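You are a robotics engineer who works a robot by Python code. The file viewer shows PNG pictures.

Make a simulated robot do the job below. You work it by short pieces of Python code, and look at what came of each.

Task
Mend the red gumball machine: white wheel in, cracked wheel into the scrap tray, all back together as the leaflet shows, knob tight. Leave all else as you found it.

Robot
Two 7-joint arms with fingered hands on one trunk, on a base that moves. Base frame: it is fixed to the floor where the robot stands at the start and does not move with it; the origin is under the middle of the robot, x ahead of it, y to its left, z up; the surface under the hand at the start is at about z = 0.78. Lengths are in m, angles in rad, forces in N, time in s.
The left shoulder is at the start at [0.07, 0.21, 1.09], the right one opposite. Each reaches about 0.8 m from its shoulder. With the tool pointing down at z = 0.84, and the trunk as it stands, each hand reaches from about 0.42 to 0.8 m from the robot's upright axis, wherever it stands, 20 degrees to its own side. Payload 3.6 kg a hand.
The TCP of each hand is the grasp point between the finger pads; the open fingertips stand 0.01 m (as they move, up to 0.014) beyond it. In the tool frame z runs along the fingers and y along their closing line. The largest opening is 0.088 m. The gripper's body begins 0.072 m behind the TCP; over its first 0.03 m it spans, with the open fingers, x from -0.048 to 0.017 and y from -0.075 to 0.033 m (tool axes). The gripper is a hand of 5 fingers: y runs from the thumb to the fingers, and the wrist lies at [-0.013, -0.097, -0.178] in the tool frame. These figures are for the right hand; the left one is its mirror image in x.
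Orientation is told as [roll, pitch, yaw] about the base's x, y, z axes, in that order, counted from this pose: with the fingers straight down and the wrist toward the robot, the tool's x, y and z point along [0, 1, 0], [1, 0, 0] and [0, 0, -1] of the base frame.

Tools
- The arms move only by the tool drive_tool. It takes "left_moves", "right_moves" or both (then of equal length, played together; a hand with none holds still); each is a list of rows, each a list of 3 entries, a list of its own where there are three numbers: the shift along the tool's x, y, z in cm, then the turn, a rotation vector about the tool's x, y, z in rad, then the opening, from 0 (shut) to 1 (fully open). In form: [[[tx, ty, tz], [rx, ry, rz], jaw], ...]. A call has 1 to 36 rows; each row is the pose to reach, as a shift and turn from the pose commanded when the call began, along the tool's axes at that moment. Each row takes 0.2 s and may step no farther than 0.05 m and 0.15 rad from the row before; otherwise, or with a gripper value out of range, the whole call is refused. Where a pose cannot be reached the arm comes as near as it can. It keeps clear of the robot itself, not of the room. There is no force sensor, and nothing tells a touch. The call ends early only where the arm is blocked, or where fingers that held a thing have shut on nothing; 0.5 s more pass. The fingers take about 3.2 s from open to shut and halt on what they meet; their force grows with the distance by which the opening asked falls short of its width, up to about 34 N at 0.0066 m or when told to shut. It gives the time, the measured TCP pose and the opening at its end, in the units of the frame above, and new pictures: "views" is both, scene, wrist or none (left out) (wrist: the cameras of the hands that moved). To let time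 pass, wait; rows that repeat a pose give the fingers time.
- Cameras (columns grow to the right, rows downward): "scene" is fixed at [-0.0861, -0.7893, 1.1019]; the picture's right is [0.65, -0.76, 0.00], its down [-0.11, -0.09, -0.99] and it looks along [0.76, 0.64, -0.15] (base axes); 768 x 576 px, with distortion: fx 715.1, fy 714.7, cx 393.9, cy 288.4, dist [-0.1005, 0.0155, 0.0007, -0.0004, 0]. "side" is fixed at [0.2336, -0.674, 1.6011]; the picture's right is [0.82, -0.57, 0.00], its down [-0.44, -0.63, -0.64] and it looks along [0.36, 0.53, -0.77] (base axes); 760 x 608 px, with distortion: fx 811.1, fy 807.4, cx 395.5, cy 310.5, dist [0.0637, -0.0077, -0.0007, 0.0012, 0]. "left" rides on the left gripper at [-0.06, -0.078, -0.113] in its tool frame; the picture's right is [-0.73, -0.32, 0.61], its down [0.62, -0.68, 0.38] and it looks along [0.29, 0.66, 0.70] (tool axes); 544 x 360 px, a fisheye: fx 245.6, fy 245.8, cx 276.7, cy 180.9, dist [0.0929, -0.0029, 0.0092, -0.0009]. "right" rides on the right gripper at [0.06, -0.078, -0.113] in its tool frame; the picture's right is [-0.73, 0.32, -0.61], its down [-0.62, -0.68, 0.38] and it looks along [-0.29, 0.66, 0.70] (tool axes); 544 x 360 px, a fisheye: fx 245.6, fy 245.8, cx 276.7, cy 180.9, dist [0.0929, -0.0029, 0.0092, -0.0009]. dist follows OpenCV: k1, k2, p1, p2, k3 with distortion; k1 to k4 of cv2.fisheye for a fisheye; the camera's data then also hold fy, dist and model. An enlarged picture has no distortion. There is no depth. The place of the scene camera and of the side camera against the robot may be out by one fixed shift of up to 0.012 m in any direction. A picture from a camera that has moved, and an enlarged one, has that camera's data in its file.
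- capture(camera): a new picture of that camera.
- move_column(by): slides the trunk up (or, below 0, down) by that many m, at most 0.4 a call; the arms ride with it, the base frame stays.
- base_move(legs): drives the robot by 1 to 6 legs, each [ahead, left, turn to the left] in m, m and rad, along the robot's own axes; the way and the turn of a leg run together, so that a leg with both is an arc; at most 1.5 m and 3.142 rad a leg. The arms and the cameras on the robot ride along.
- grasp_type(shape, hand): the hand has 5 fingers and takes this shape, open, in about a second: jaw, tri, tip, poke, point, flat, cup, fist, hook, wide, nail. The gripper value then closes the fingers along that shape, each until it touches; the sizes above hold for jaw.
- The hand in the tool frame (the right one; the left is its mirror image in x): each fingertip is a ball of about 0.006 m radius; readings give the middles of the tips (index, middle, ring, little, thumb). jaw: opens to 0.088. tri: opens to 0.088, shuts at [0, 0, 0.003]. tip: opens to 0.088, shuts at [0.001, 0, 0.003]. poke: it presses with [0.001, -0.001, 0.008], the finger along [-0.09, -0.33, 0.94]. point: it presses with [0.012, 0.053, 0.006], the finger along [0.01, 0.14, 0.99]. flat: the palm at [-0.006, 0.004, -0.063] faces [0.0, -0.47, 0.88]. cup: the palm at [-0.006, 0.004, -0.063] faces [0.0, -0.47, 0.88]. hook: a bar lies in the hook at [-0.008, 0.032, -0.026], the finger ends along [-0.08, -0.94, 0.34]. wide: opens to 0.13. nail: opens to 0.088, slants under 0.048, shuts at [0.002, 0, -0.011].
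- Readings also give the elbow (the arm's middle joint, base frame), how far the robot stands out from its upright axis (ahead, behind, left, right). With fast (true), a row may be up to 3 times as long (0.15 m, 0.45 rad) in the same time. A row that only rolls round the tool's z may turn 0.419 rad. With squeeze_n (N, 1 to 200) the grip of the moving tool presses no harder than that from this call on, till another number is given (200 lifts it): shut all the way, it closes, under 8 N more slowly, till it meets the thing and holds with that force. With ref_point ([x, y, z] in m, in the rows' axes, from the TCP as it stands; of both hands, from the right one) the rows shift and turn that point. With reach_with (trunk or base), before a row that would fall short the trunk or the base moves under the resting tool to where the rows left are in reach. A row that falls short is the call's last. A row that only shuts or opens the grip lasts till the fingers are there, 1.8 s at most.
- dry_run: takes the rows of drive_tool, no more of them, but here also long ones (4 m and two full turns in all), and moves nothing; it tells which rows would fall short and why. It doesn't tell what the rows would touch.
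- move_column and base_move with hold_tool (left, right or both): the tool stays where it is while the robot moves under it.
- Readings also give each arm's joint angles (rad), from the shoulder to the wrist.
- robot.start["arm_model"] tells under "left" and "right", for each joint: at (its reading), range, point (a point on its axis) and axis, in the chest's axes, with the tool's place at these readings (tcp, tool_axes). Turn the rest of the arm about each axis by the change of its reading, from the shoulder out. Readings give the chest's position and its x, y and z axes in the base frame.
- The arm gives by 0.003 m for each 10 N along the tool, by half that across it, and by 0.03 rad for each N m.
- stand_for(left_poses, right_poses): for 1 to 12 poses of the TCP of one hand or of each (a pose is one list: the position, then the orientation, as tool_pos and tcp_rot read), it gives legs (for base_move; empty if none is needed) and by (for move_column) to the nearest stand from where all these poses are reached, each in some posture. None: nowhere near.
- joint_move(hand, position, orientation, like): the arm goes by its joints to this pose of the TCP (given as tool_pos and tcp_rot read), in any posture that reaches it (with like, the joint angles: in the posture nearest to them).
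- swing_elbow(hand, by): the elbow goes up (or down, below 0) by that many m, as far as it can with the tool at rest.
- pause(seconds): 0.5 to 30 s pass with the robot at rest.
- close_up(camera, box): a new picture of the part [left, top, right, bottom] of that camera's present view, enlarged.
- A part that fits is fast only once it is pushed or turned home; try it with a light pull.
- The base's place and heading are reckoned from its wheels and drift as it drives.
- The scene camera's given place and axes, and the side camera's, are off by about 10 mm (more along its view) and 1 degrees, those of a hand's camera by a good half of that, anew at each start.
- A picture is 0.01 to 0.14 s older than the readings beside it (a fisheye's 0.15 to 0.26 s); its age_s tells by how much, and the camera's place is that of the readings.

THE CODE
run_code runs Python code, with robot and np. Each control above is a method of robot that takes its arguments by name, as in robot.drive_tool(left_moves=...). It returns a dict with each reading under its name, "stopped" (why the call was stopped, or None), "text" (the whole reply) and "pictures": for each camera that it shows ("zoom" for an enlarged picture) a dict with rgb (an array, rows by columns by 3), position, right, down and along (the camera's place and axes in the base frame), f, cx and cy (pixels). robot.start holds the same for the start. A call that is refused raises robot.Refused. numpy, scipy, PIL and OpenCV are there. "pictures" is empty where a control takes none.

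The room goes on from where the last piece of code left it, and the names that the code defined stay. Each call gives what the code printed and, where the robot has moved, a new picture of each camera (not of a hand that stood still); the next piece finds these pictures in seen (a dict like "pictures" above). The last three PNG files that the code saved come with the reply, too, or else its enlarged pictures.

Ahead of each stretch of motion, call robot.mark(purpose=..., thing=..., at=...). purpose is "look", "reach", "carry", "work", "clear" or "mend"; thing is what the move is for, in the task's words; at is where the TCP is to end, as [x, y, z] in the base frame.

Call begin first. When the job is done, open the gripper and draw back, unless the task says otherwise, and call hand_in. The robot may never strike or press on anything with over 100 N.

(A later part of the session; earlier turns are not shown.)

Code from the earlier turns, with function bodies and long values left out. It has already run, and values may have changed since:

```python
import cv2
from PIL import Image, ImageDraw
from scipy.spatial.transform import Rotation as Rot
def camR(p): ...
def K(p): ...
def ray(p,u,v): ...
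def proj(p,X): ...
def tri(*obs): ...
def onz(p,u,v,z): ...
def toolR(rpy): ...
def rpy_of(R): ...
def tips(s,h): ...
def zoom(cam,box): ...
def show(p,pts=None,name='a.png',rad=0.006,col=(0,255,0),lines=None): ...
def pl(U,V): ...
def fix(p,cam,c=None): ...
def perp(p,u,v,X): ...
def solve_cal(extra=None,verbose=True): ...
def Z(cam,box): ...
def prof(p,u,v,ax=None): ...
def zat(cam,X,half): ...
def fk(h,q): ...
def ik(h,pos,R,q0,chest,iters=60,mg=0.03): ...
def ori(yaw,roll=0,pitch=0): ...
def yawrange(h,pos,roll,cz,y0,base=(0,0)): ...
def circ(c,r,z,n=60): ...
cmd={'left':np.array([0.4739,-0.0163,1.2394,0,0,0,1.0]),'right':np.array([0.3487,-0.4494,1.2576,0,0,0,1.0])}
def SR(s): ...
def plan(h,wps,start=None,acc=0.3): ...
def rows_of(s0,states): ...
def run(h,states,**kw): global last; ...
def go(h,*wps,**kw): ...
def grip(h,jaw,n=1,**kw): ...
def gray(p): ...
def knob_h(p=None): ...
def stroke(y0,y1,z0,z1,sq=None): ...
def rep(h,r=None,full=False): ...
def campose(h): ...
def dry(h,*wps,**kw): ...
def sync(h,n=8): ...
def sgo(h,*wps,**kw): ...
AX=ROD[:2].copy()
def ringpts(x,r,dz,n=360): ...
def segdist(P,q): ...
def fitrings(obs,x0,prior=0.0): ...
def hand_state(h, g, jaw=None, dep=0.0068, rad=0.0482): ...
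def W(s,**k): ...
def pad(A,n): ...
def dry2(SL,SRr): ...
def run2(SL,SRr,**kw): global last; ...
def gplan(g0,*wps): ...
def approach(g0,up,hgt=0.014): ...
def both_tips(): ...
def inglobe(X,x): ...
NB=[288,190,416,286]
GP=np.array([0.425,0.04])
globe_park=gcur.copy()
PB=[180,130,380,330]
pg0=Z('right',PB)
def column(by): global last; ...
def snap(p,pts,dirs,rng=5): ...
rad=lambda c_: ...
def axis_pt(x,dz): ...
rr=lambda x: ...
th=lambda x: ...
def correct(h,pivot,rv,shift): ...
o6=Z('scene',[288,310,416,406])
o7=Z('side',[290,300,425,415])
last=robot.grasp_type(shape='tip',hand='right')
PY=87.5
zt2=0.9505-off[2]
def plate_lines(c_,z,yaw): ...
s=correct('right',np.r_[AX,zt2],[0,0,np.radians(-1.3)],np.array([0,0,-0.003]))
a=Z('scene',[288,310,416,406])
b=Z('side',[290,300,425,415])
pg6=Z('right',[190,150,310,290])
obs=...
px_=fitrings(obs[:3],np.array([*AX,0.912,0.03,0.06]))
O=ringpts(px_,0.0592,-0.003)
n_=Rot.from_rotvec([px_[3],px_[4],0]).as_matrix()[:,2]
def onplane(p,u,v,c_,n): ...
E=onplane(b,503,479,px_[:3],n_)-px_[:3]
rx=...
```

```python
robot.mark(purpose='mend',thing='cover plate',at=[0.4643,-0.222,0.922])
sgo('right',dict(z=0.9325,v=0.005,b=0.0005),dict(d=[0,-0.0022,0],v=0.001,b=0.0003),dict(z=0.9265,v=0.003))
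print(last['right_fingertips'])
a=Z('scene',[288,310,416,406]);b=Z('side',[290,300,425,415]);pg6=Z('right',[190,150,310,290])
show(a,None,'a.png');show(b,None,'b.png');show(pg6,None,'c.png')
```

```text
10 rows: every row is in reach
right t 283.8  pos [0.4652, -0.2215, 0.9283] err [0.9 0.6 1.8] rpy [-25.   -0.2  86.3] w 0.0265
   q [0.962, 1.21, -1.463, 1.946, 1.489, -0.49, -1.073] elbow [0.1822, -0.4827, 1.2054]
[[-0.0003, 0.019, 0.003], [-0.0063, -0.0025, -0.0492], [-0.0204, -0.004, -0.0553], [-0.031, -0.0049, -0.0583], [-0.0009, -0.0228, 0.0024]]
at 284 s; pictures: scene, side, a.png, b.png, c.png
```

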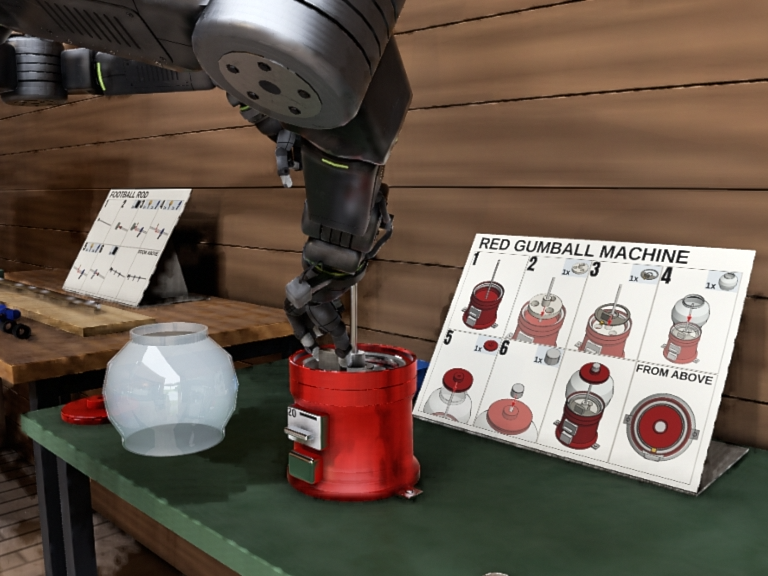

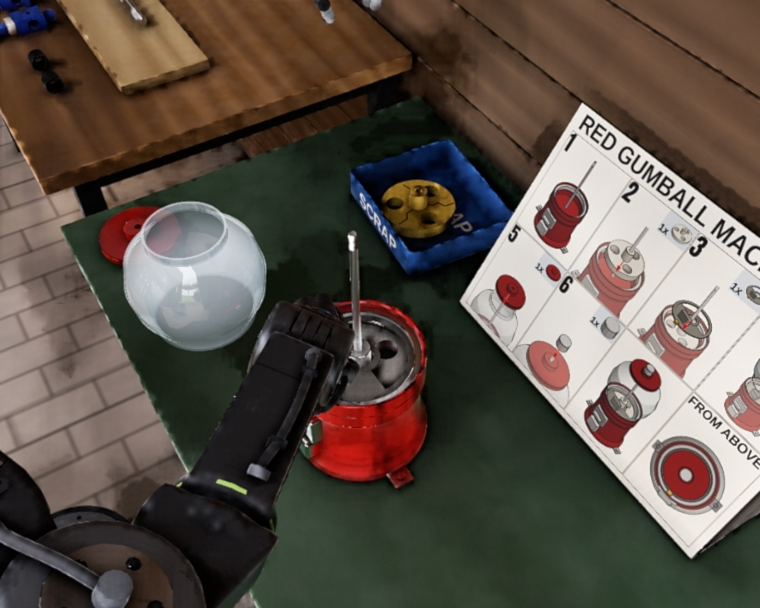

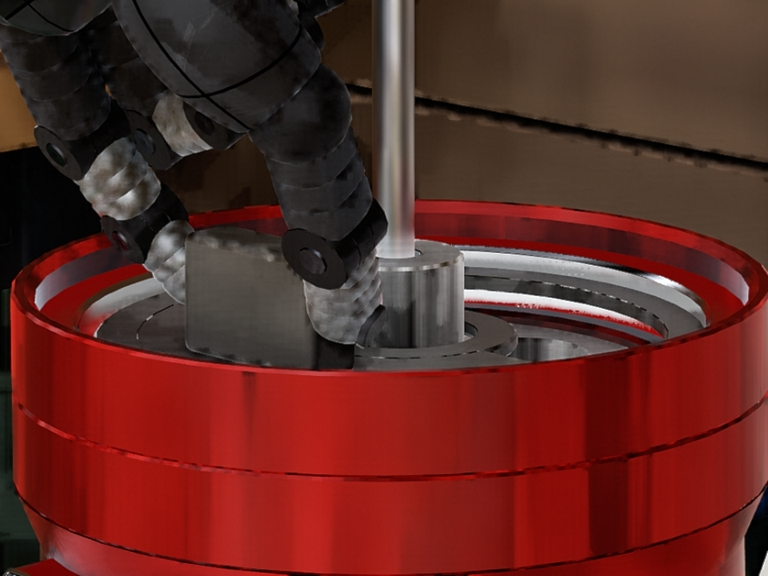

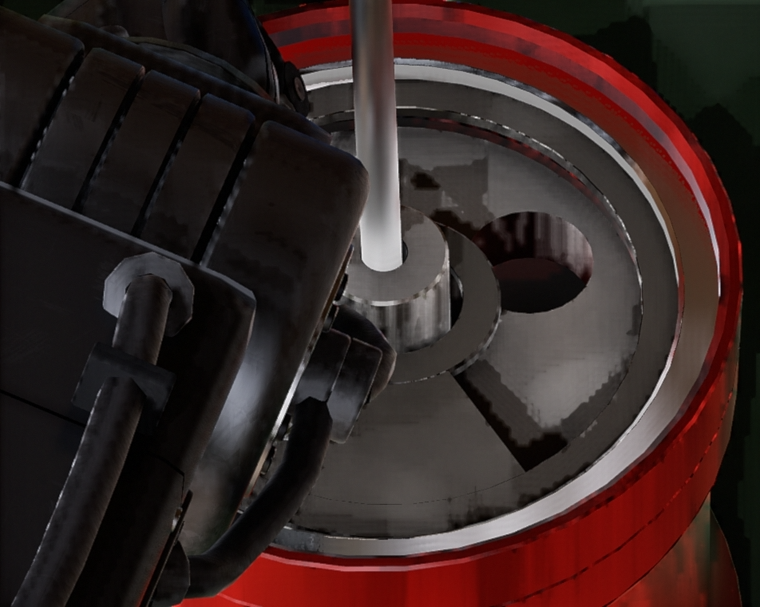

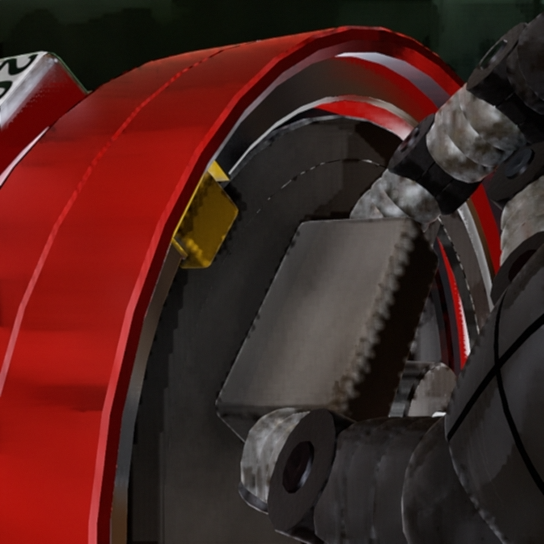

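```python
robot.mark(purpose='carry',thing='cover plate',at=[0.464,-0.2214,0.9205])
sgo('right',dict(d=[-0.0003,0.0007,0],z=0.9203,v=0.003))
a=Z('scene',[288,310,416,406]);pg6=Z('right',PB)
show(a,None,'a.png');Image.fromarray(np.hstack([pg0['rgb'],pg6['rgb']])).save('c.png')
```

```text
6 rows: every row is in reach
right t 285.8  pos [0.4639, -0.2208, 0.9218] err [-0.1  0.6  1.5] rpy [-25.2  -0.2  86.2] w 0.0265
   q [0.949, 1.203, -1.466, 1.934, 1.485, -0.475, -1.08] elbow [0.182, -0.4879, 1.202]
at 286 s; pictures: scene, right, side, a.png, c.png
```

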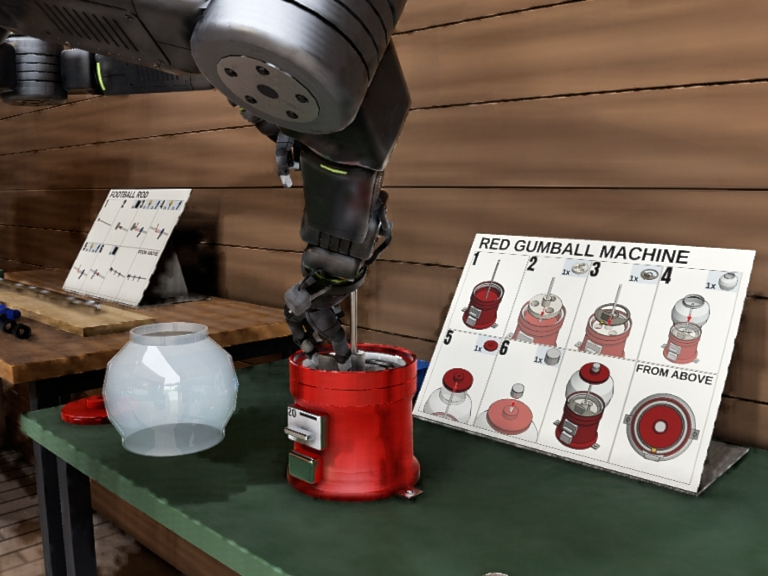

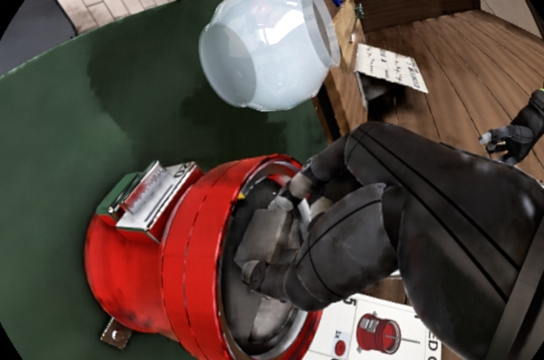

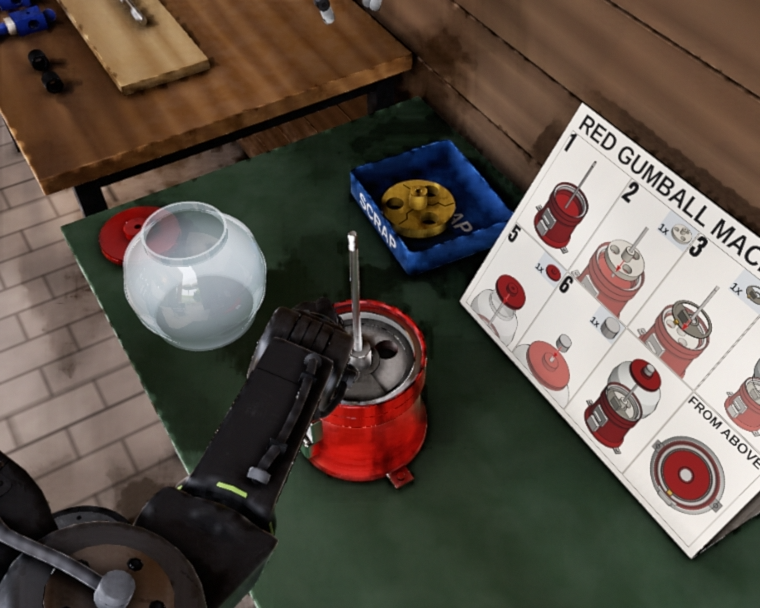

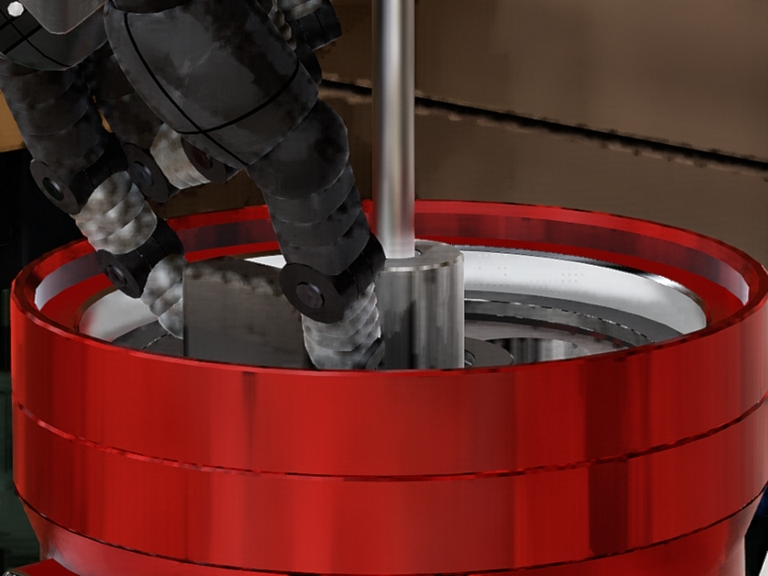

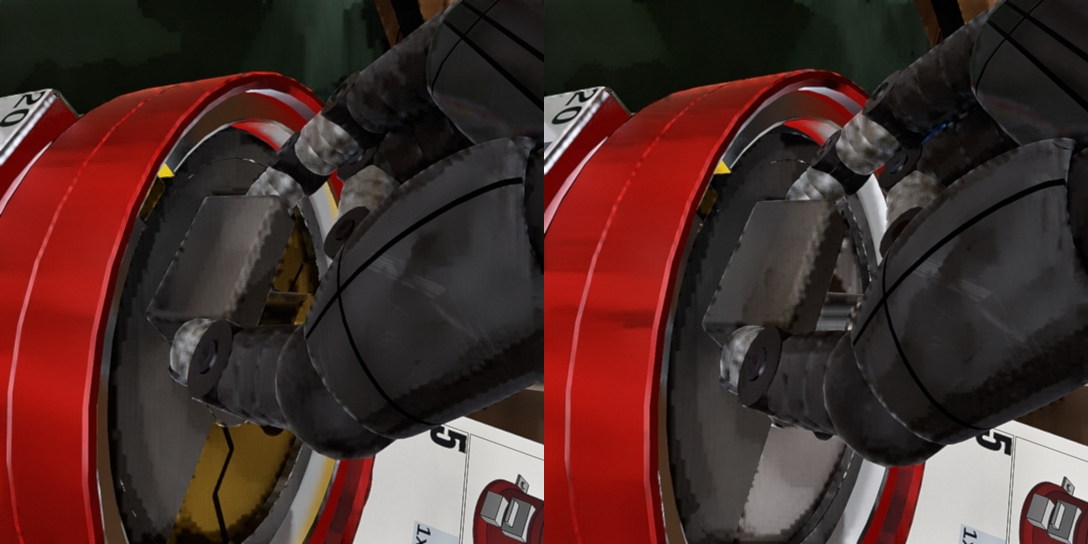

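```python
robot.mark(purpose='clear',thing='cover plate',at=[0.405,-0.14,1.0])
grip('right',0.56)
sgo('right',dict(d=[-0.012,0,0.05],v=0.02,b=0.02),dict(p=[0.405,-0.14,1.0],roll=-17,pitch=-5,yaw=84))
gcur=globe_park.copy();gcur[6]=0.26;gcur[2]=0.9288
robot.mark(purpose='reach',thing='globe',at=hand_state('right',gcur)[:3].tolist())
last=robot.grasp_type(shape='tri',hand='right');cmd['right'][6]=1.0
gA=gcur.copy();gA[2]+=0.06;gB=gcur.copy();gB[2]+=0.018
SRr=plan('right',[W(hand_state('right',gA,0.3),b=0.015),W(hand_state('right',gB),v=0.012)])
SL=plan('left',[dict(p=[0.50,0.125,1.04],yaw=-70,roll=-3,pitch=-9,jaw=0.33,b=0.04),W(hand_state('left',gA),b=0.015),W(hand_state('left',gB),v=0.012)])
n=max(len(SL),len(SRr));run2(pad(SL,n),pad(SRr,n))
gl=np.r_[globe_park[:3],0,0];print(inglobe(both_tips(),gl))
o8=Z('side',[290,300,425,415]);o9=Z('scene',[288,310,416,406]);a=zat('scene',[*GP,0.93],0.05)
show(o8,None,'a.png');show(o9,None,'b.png');show(a,both_tips(),'c.png',lines=[ringpts(gl,0.0497,0)])
```

```text
right t 287.4  pos [0.4645, -0.2219, 0.9207] err [ 0.5 -0.5  0.4] rpy [-25.   -0.2  86.3] w 0.0491
  tips [[0.0005, 0.0308, 0.0029], [-0.0074, -0.0034, -0.0399], [-0.0213, -0.0046, -0.0485], [-0.0304, -0.0068, -0.0515], [-0.0002, -0.0306, 0.0023]]
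9 rows: every row is in reach
right t 289.8  pos [0.405, -0.1391, 1.0015] err [0.  0.9 1.5] rpy [-17.   -5.1  84. ] w 0.0491
   q [1.054, 1.203, -1.417, 2.276, 1.269, -0.656, -0.503] elbow [0.1932, -0.4841, 1.2165]
20 rows: every row is in reach
left t 295.8  pos [0.4325, 0.0875, 0.9432] err [-1.  -0.6  0.3] rpy [  0.1 -13.3 -99.9] w 0.022 q [1.033, 0.843, -1.435, 1.71, 2.019, -0.895, -1.251] elbow [0.2653, 0.4217, 1.1661] chest [0.0037, 0.0006, 1.2792]
   tips [[-0.0066, 0.0181, 0.0037], [0.0067, 0.0187, 0.0033], [-0.0001, -0.0182, 0.0028]]
right t 295.8  pos [0.4167, -0.0074, 0.9408] err [ 0.2  0.7 -2.1] rpy [ -0.2 -12.9  80.3] w 0.0217 q [0.955, 0.754, -1.438, 1.937, 1.33, -0.614, -0.375] elbow [0.2717, -0.3988, 1.1403] chest [0.0037, 0.0006, 1.2792]
   tips [[0.0066, 0.0174, 0.0027], [-0.0068, 0.0176, 0.0025], [0.0012, -0.0175, 0.0032]]
[[-0.0022  0.0305  0.0145]
 [ 0.0108  0.0297  0.0151]
 [ 0.0103  0.0652  0.0071]
 [-0.0118  0.0313  0.0128]
 [ 0.0014  0.0311  0.0131]
 [-0.0122  0.0645  0.0046]]
at 296 s; pictures: scene, right, left, side, a.png, b.png, c.png
```

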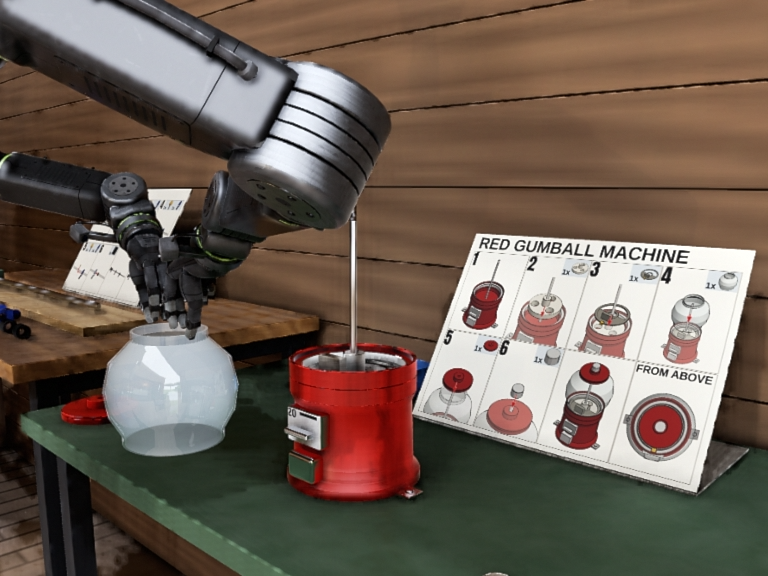

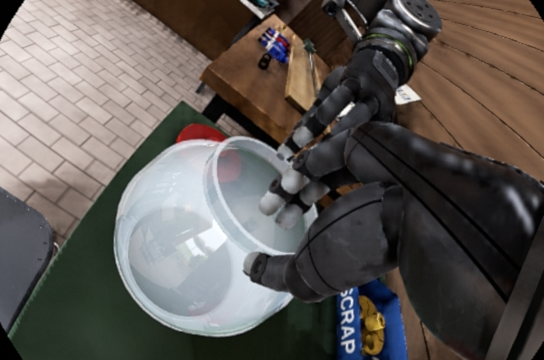

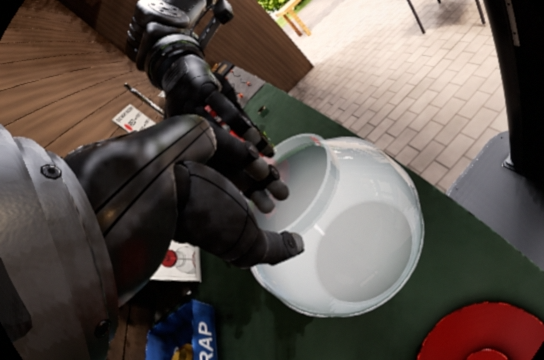

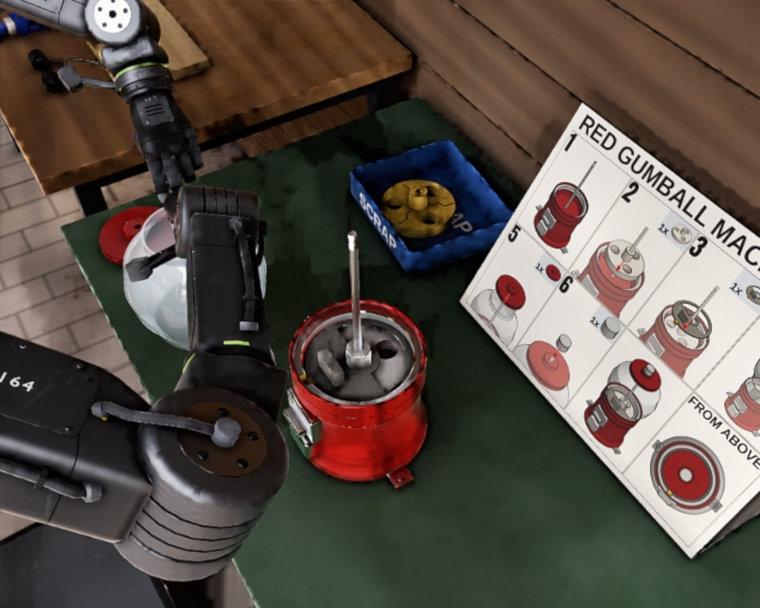

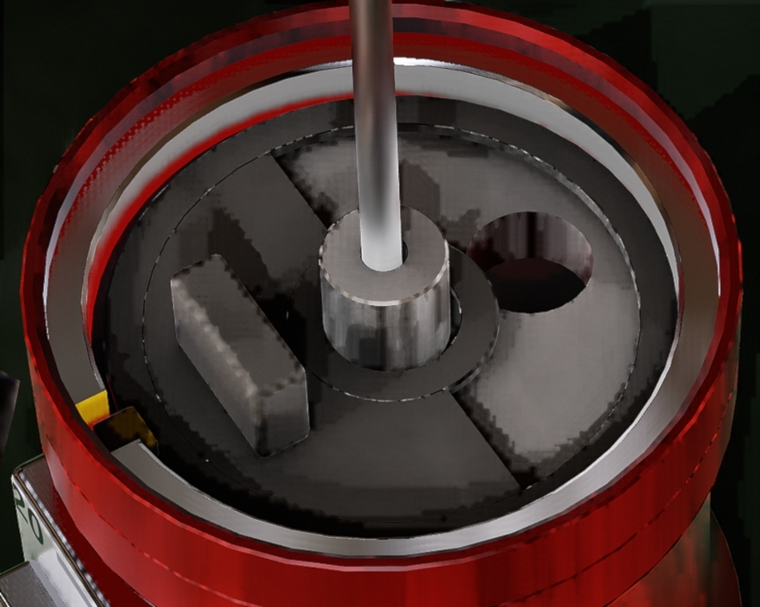

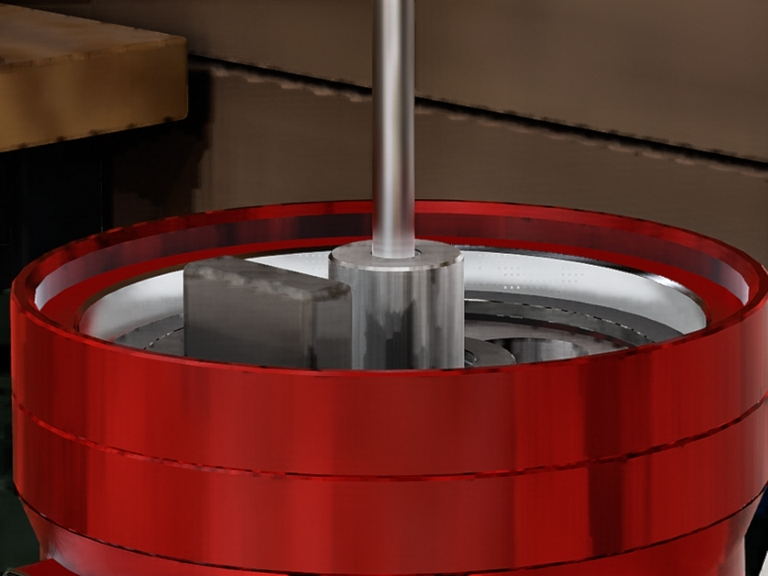

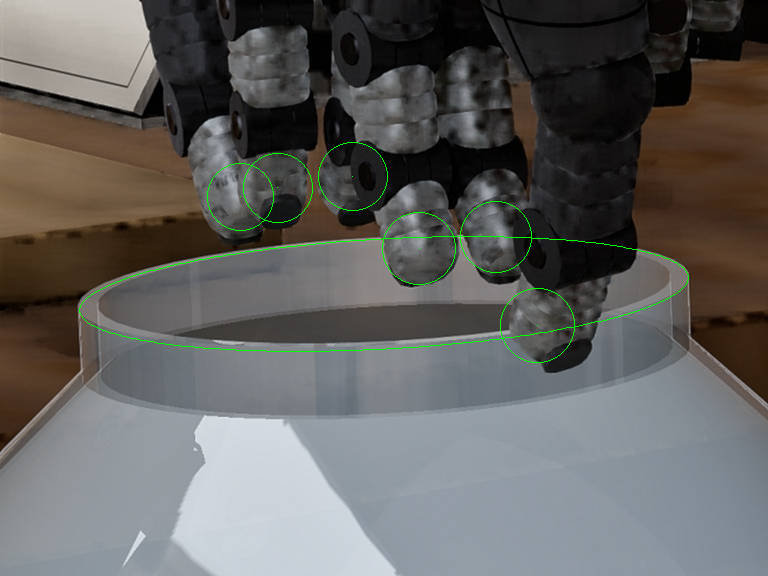

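```python
G,L2,R2=gplan(gB,dict(p=gcur[:3],v=0.007));run2(L2,R2)
gcur[6]=0
run2(hand_state('left',gcur)[None],hand_state('right',gcur)[None],squeeze_n=200)
print(inglobe(both_tips(),gl))
HB=[215,170,335,290]
l0=Z('left',HB);r0=Z('right',HB)
robot.mark(purpose='carry',thing='globe',at=[AX[0],AX[1]-0.049,1.061])
G,L2,R2=gplan(gcur,dict(d=[0,0,0.015],v=0.006));run2(L2,R2);gcur=G[-1];gl=np.r_[gcur[:3],0,0]
l1=Z('left',HB);r1=Z('right',HB);a=zat('scene',[*GP,0.865],0.1)
Image.fromarray(np.vstack([np.hstack([l0['rgb'],l1['rgb']]),np.hstack([r0['rgb'],r1['rgb']])])).save('b.png')
show(a,None,'a.png',lines=[ringpts(gl,0.0497,0),ringpts(gl,0.0665,-0.15)])
gw=[dict(z=1.21,v=0.024,b=0.05),dict(p=[0.455,-0.06,1.27],v=0.024,b=0.03),dict(p=[*AX,1.27],yaw=-5,v=0.022,b=0.018),dict(z=1.10,v=0.018,b=0.004),dict(z=1.078,v=0.008)]
G,L2,R2=gplan(gcur,*gw);dry2(L2,R2)
```

```text
6 rows: every row is in reach
left t 297.4  pos [0.4333, 0.0879, 0.9241] err [-0.2 -0.2 -0.8] rpy [   0.   -13.3 -100. ] w 0.022 q [0.998, 0.82, -1.433, 1.665, 2.018, -0.887, -1.293] elbow [0.2653, 0.4134, 1.1567] chest [0.0037, 0.0006, 1.2792]
   tips [[-0.0066, 0.0181, 0.0037], [0.0067, 0.0187, 0.0033], [-0.0001, -0.0182, 0.0028]]
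right t 297.4  pos [0.4178, -0.009, 0.9249] err [ 1.3 -0.9 -0. ] rpy [ -0.2 -12.9  80.3] w 0.0217 q [0.929, 0.742, -1.45, 1.899, 1.333, -0.586, -0.417] elbow [0.2685, -0.3978, 1.1358] chest [0.0037, 0.0006, 1.2792]
   tips [[0.0066, 0.0174, 0.0027], [-0.0068, 0.0176, 0.0025], [0.0012, -0.0175, 0.0032]]
1 rows: every row is in reach
left t 299.3  pos [0.4335, 0.0879, 0.9239] err [ 0.  -0.2 -1. ] rpy [   0.   -13.2 -100. ] w 0.0007 q [1.0, 0.82, -1.435, 1.665, 2.016, -0.887, -1.292] elbow [0.2653, 0.4134, 1.1567] chest [0.0039, 0.0006, 1.2791]
   tips [[-0.0077, 0.0071, 0.0031], [0.0082, 0.0061, 0.0043], [0.0004, -0.0037, 0.0017]]
right t 299.3  pos [0.4179, -0.0093, 0.9245] err [ 1.4 -1.2 -0.4] rpy [ -0.2 -12.9  80.3] w 0.0001 q [0.929, 0.742, -1.45, 1.899, 1.333, -0.588, -0.417] elbow [0.2685, -0.3978, 1.1358] chest [0.0039, 0.0006, 1.2791]
   tips [[0.0075, 0.0063, 0.0035], [-0.007, 0.0083, 0.0044], [0.0005, -0.0044, 0.002]]
[[-0.0004  0.0417 -0.0067]
 [ 0.0154  0.0425 -0.0081]
 [ 0.0095  0.0519 -0.0078]
 [-0.0133  0.0433 -0.0067]
 [ 0.0013  0.0416 -0.0071]
 [-0.0082  0.0536 -0.0076]]
6 rows: every row is in reach
left t 301.1  pos [0.4334, 0.0879, 0.9411] err [-0.1 -0.2  1.2] rpy [   0.   -13.2 -100. ] w 0.0 q [1.025, 0.836, -1.422, 1.702, 2.011, -0.901, -1.251] elbow [0.2654, 0.4185, 1.1624] chest [0.004, 0.0006, 1.2792]
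   tips [[-0.0073, 0.0059, 0.0027], [0.0068, 0.0063, 0.0044], [0.0009, -0.0042, 0.0011]]
right t 301.1  pos [0.4169, -0.0092, 0.9394] err [ 0.4 -1.1 -0.5] rpy [ -0.2 -12.9  80.3] w 0.0002 q [0.948, 0.756, -1.435, 1.937, 1.326, -0.614, -0.379] elbow [0.2694, -0.4005, 1.1414] chest [0.004, 0.0006, 1.2792]
   tips [[0.0075, 0.0063, 0.0035], [-0.007, 0.0083, 0.0044], [0.0005, -0.0044, 0.002]]
39 rows: every row is in reach
at 301 s; pictures: scene, right, left, side, b.png, a.png
```

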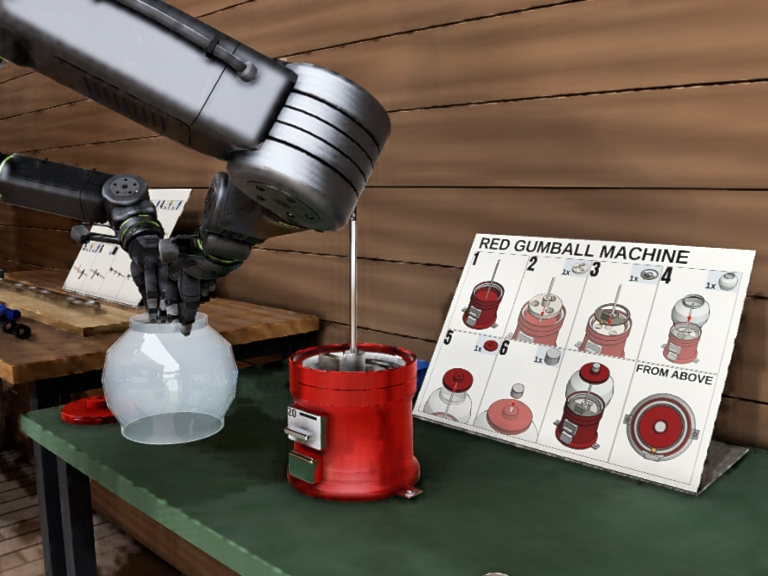

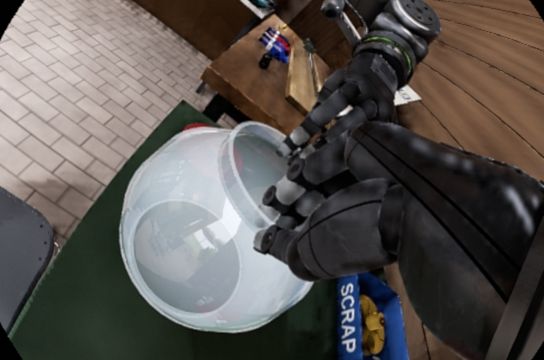

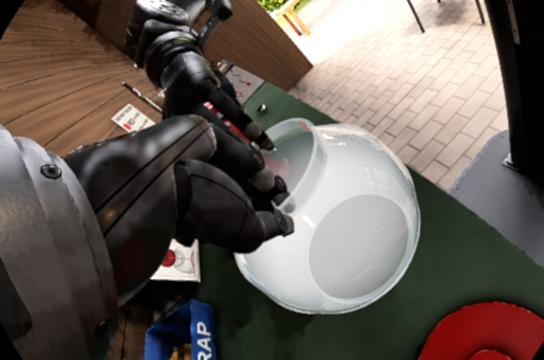

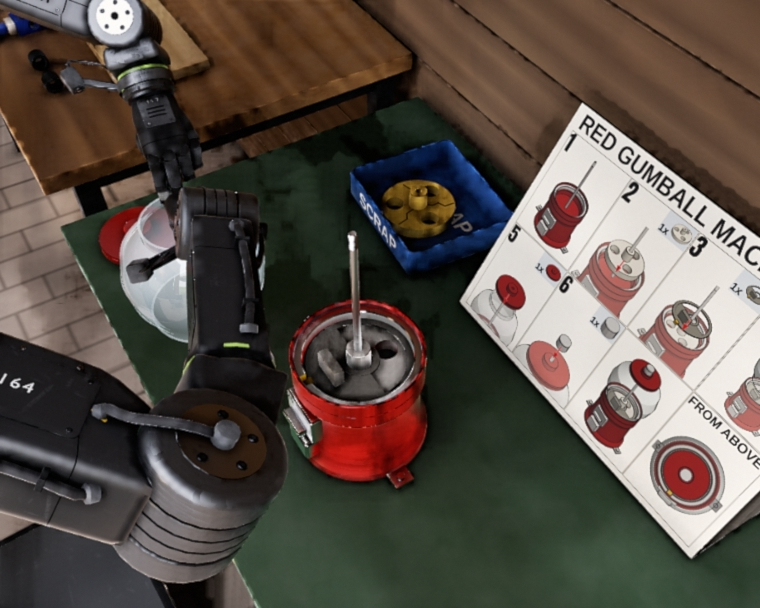

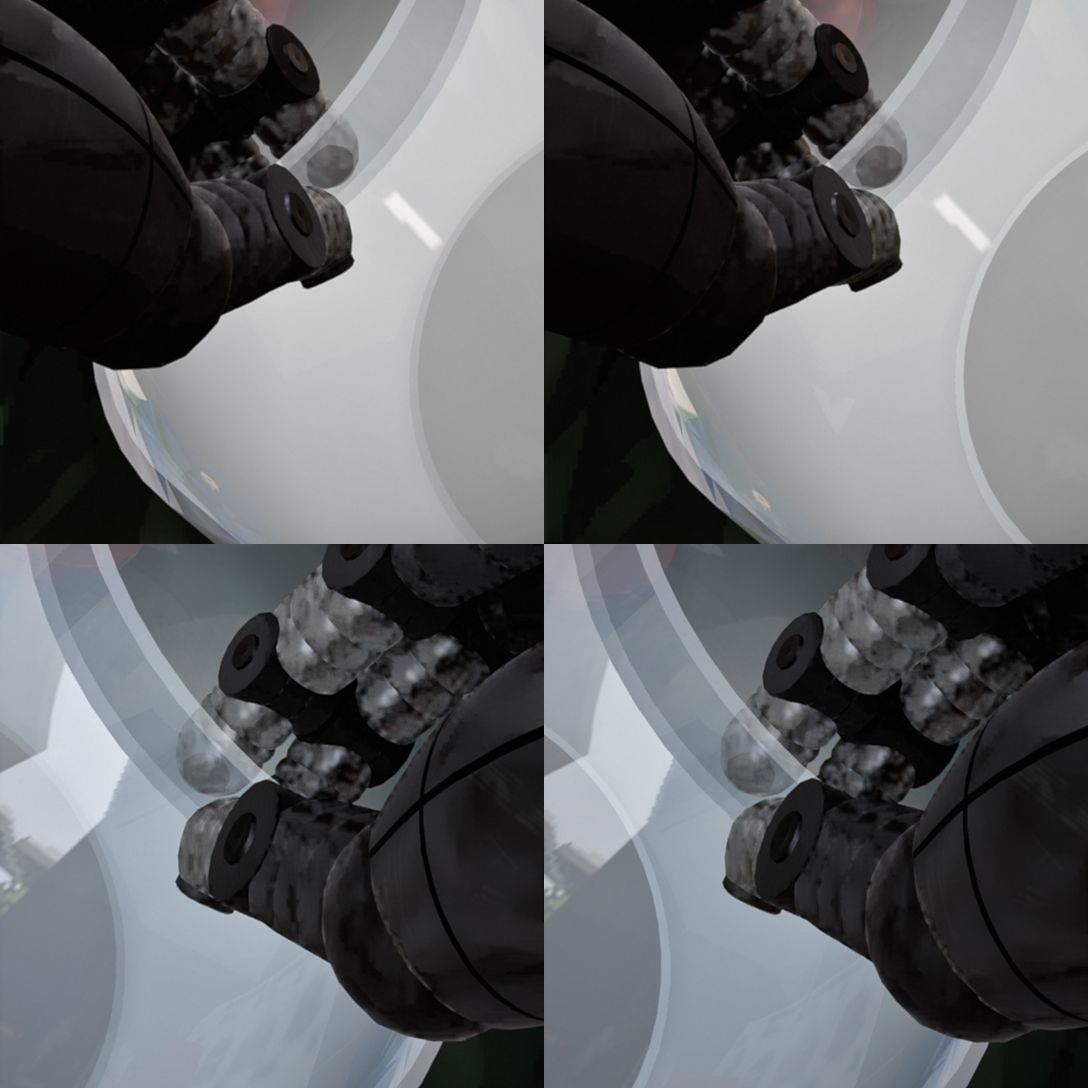

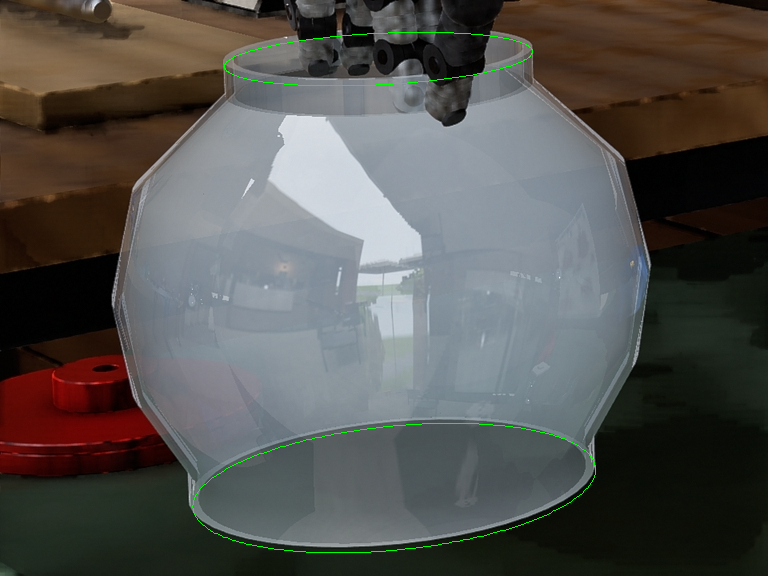

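```python
G,L2,R2=gplan(gcur,dict(z=1.21,v=0.024,b=0.05),dict(p=[0.455,-0.06,1.272],v=0.024,b=0.03),dict(p=[*AX,1.272],yaw=-5,v=0.02,b=0.015),dict(z=1.24,v=0.015))
run2(L2,R2);gcur=G[-1]
G,L2,R2=gplan(gcur,dict(z=1.10,v=0.018,b=0.004),dict(z=1.078,v=0.008))
run2(L2,R2);gcur=G[-1];gl=np.r_[gcur[:3]+[0,0,0.0008],0,0]
a=Z('scene',[288,300,416,396]);b=Z('side',[275,285,435,415]);c=Z('scene',NB)
gl_l=zat('left',[*AX,0.925],0.085);gl_r=zat('right',[*AX,0.925],0.085)
for p,n in((a,'a'),(b,'b'),(c,'c')): show(p,None,n+'.png',lines=[ringpts(gl,0.0497,0),ringpts(gl,0.0665,-0.15)])
```

```text
30 rows: every row is in reach
left t 307.4  pos [0.5069, -0.1754, 1.2349] err [ 1.6 -1.4 -1.2] rpy [  0.2 -13.1 -95.1] w 0.0002 q [1.691, 0.065, -1.377, 1.166, 2.072, -1.052, -0.618] elbow [0.3742, 0.2035, 1.3202] chest [0.0042, -0.0027, 1.2785]
   tips [[-0.0073, 0.0059, 0.0027], [0.0067, 0.006, 0.0037], [0.0009, -0.0042, 0.0011]]
right t 307.4  pos [0.4977, -0.2722, 1.2365] err [ 0.9 -0.8  0.4] rpy [  0.1 -12.7  84.9] w 0.0001 q [1.932, 1.138, -1.71, 1.492, 2.484, -1.37, -1.127] elbow [0.216, -0.4779, 1.3303] chest [0.0042, -0.0027, 1.2785]
   tips [[0.0075, 0.0063, 0.0035], [-0.007, 0.0083, 0.0044], [0.0006, -0.0048, 0.002]]
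14 rows: every row is in reach
left t 311.7  pos [0.5062, -0.1748, 1.0742] err [ 0.9 -0.8  0.1] rpy [  0.2 -12.8 -95.1] w 0.0003 q [1.417, 0.094, -1.501, 1.225, 1.95, -0.846, -0.745] elbow [0.3739, 0.2105, 1.2348] chest [0.0036, -0.0017, 1.2794]
   tips [[-0.0073, 0.0059, 0.0027], [0.0067, 0.006, 0.0037], [0.0009, -0.0042, 0.0011]]
right t 311.7  pos [0.497, -0.2708, 1.0735] err [ 0.2  0.6 -0.6] rpy [  0.1 -12.8  84.9] w 0.0001 q [1.62, 1.169, -1.798, 1.55, 2.466, -1.098, -1.407] elbow [0.2178, -0.4821, 1.2797] chest [0.0036, -0.0017, 1.2794]
   tips [[0.0059, 0.0059, 0.0018], [-0.0066, 0.0067, 0.0032], [0.0006, -0.0048, 0.002]]
at 312 s; pictures: scene, right, left, side, a.png, b.png, c.png
```

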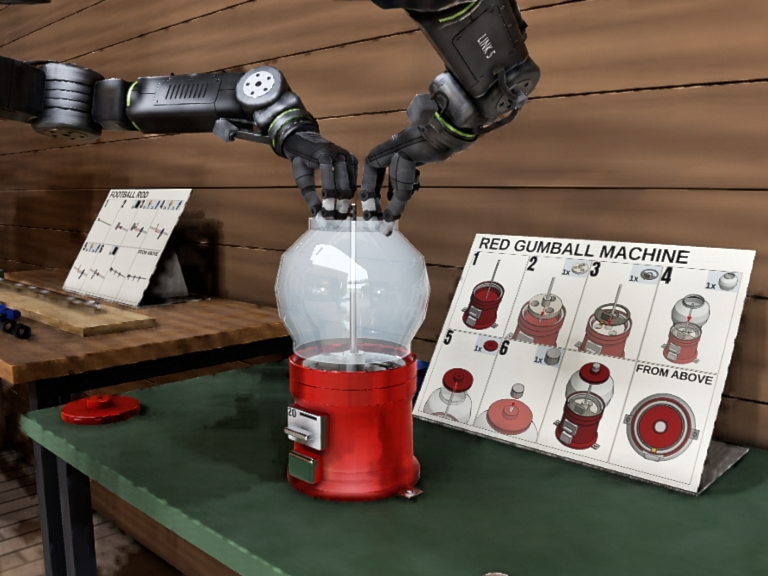

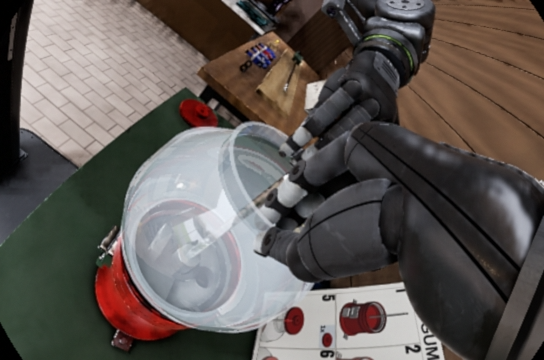

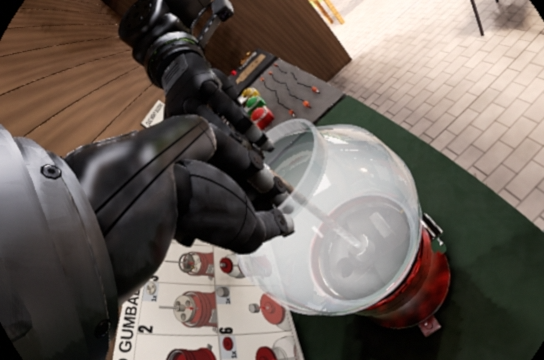

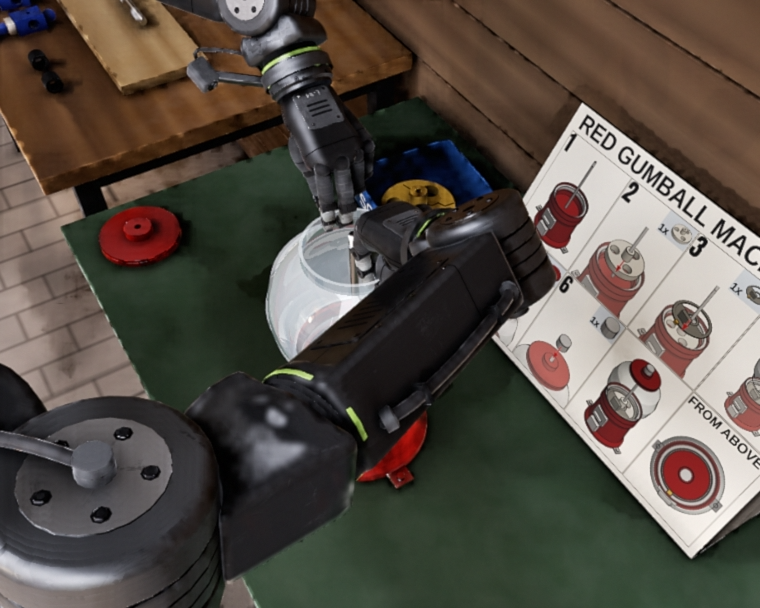

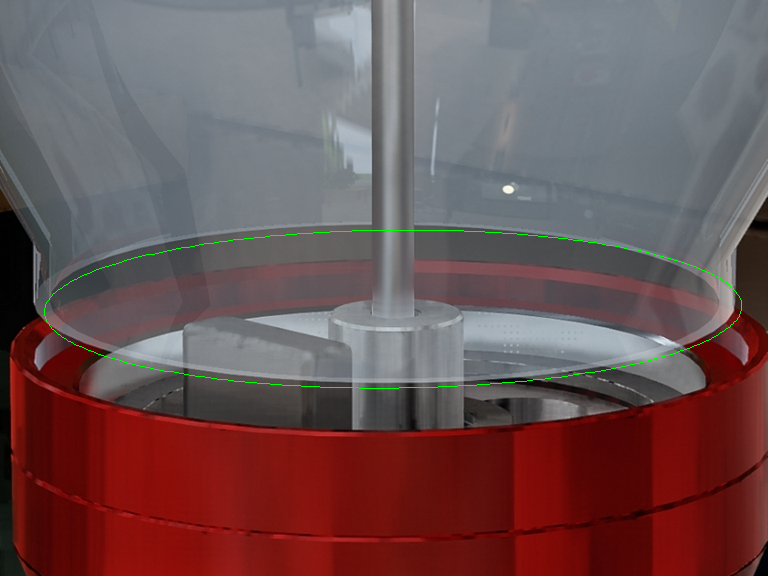

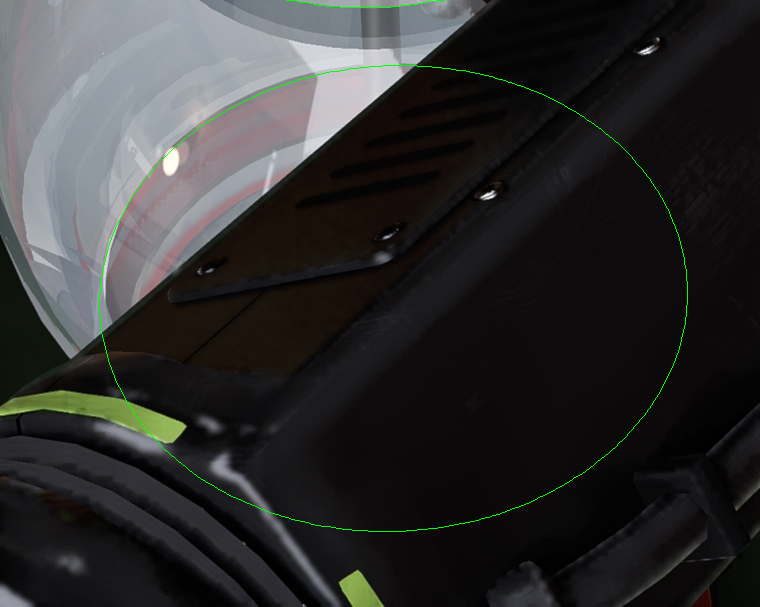

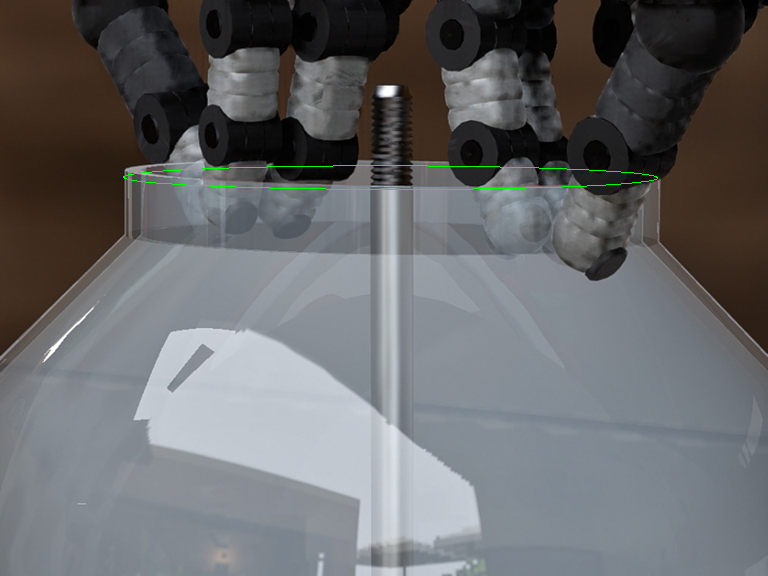

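```python
BC=AX+[-0.0005,-0.0001]
def big(p,name,lines,k=2):
    q=dict(p);q['rgb']=cv2.resize(p['rgb'],None,fx=k,fy=k,interpolation=cv2.INTER_CUBIC);q['f']=p['f']*k;q['cx']=(p['cx']+0.5)*k-0.5;q['cy']=(p['cy']+0.5)*k-0.5
    q['rgb']=np.clip((q['rgb'].astype(float)-90)*1.7+40,0,255).astype(np.uint8)
    show(q,None,name,lines=lines);return q
ql=big(gl_l,'a.png',None);qr=big(gl_r,'b.png',None)
nk=zat('side',[*AX,1.075],0.06);show(nk,None,'c.png',lines=[ringpts(gl,0.0497,0)])
```

```text
at 312 s; pictures: a.png, b.png, c.png
```

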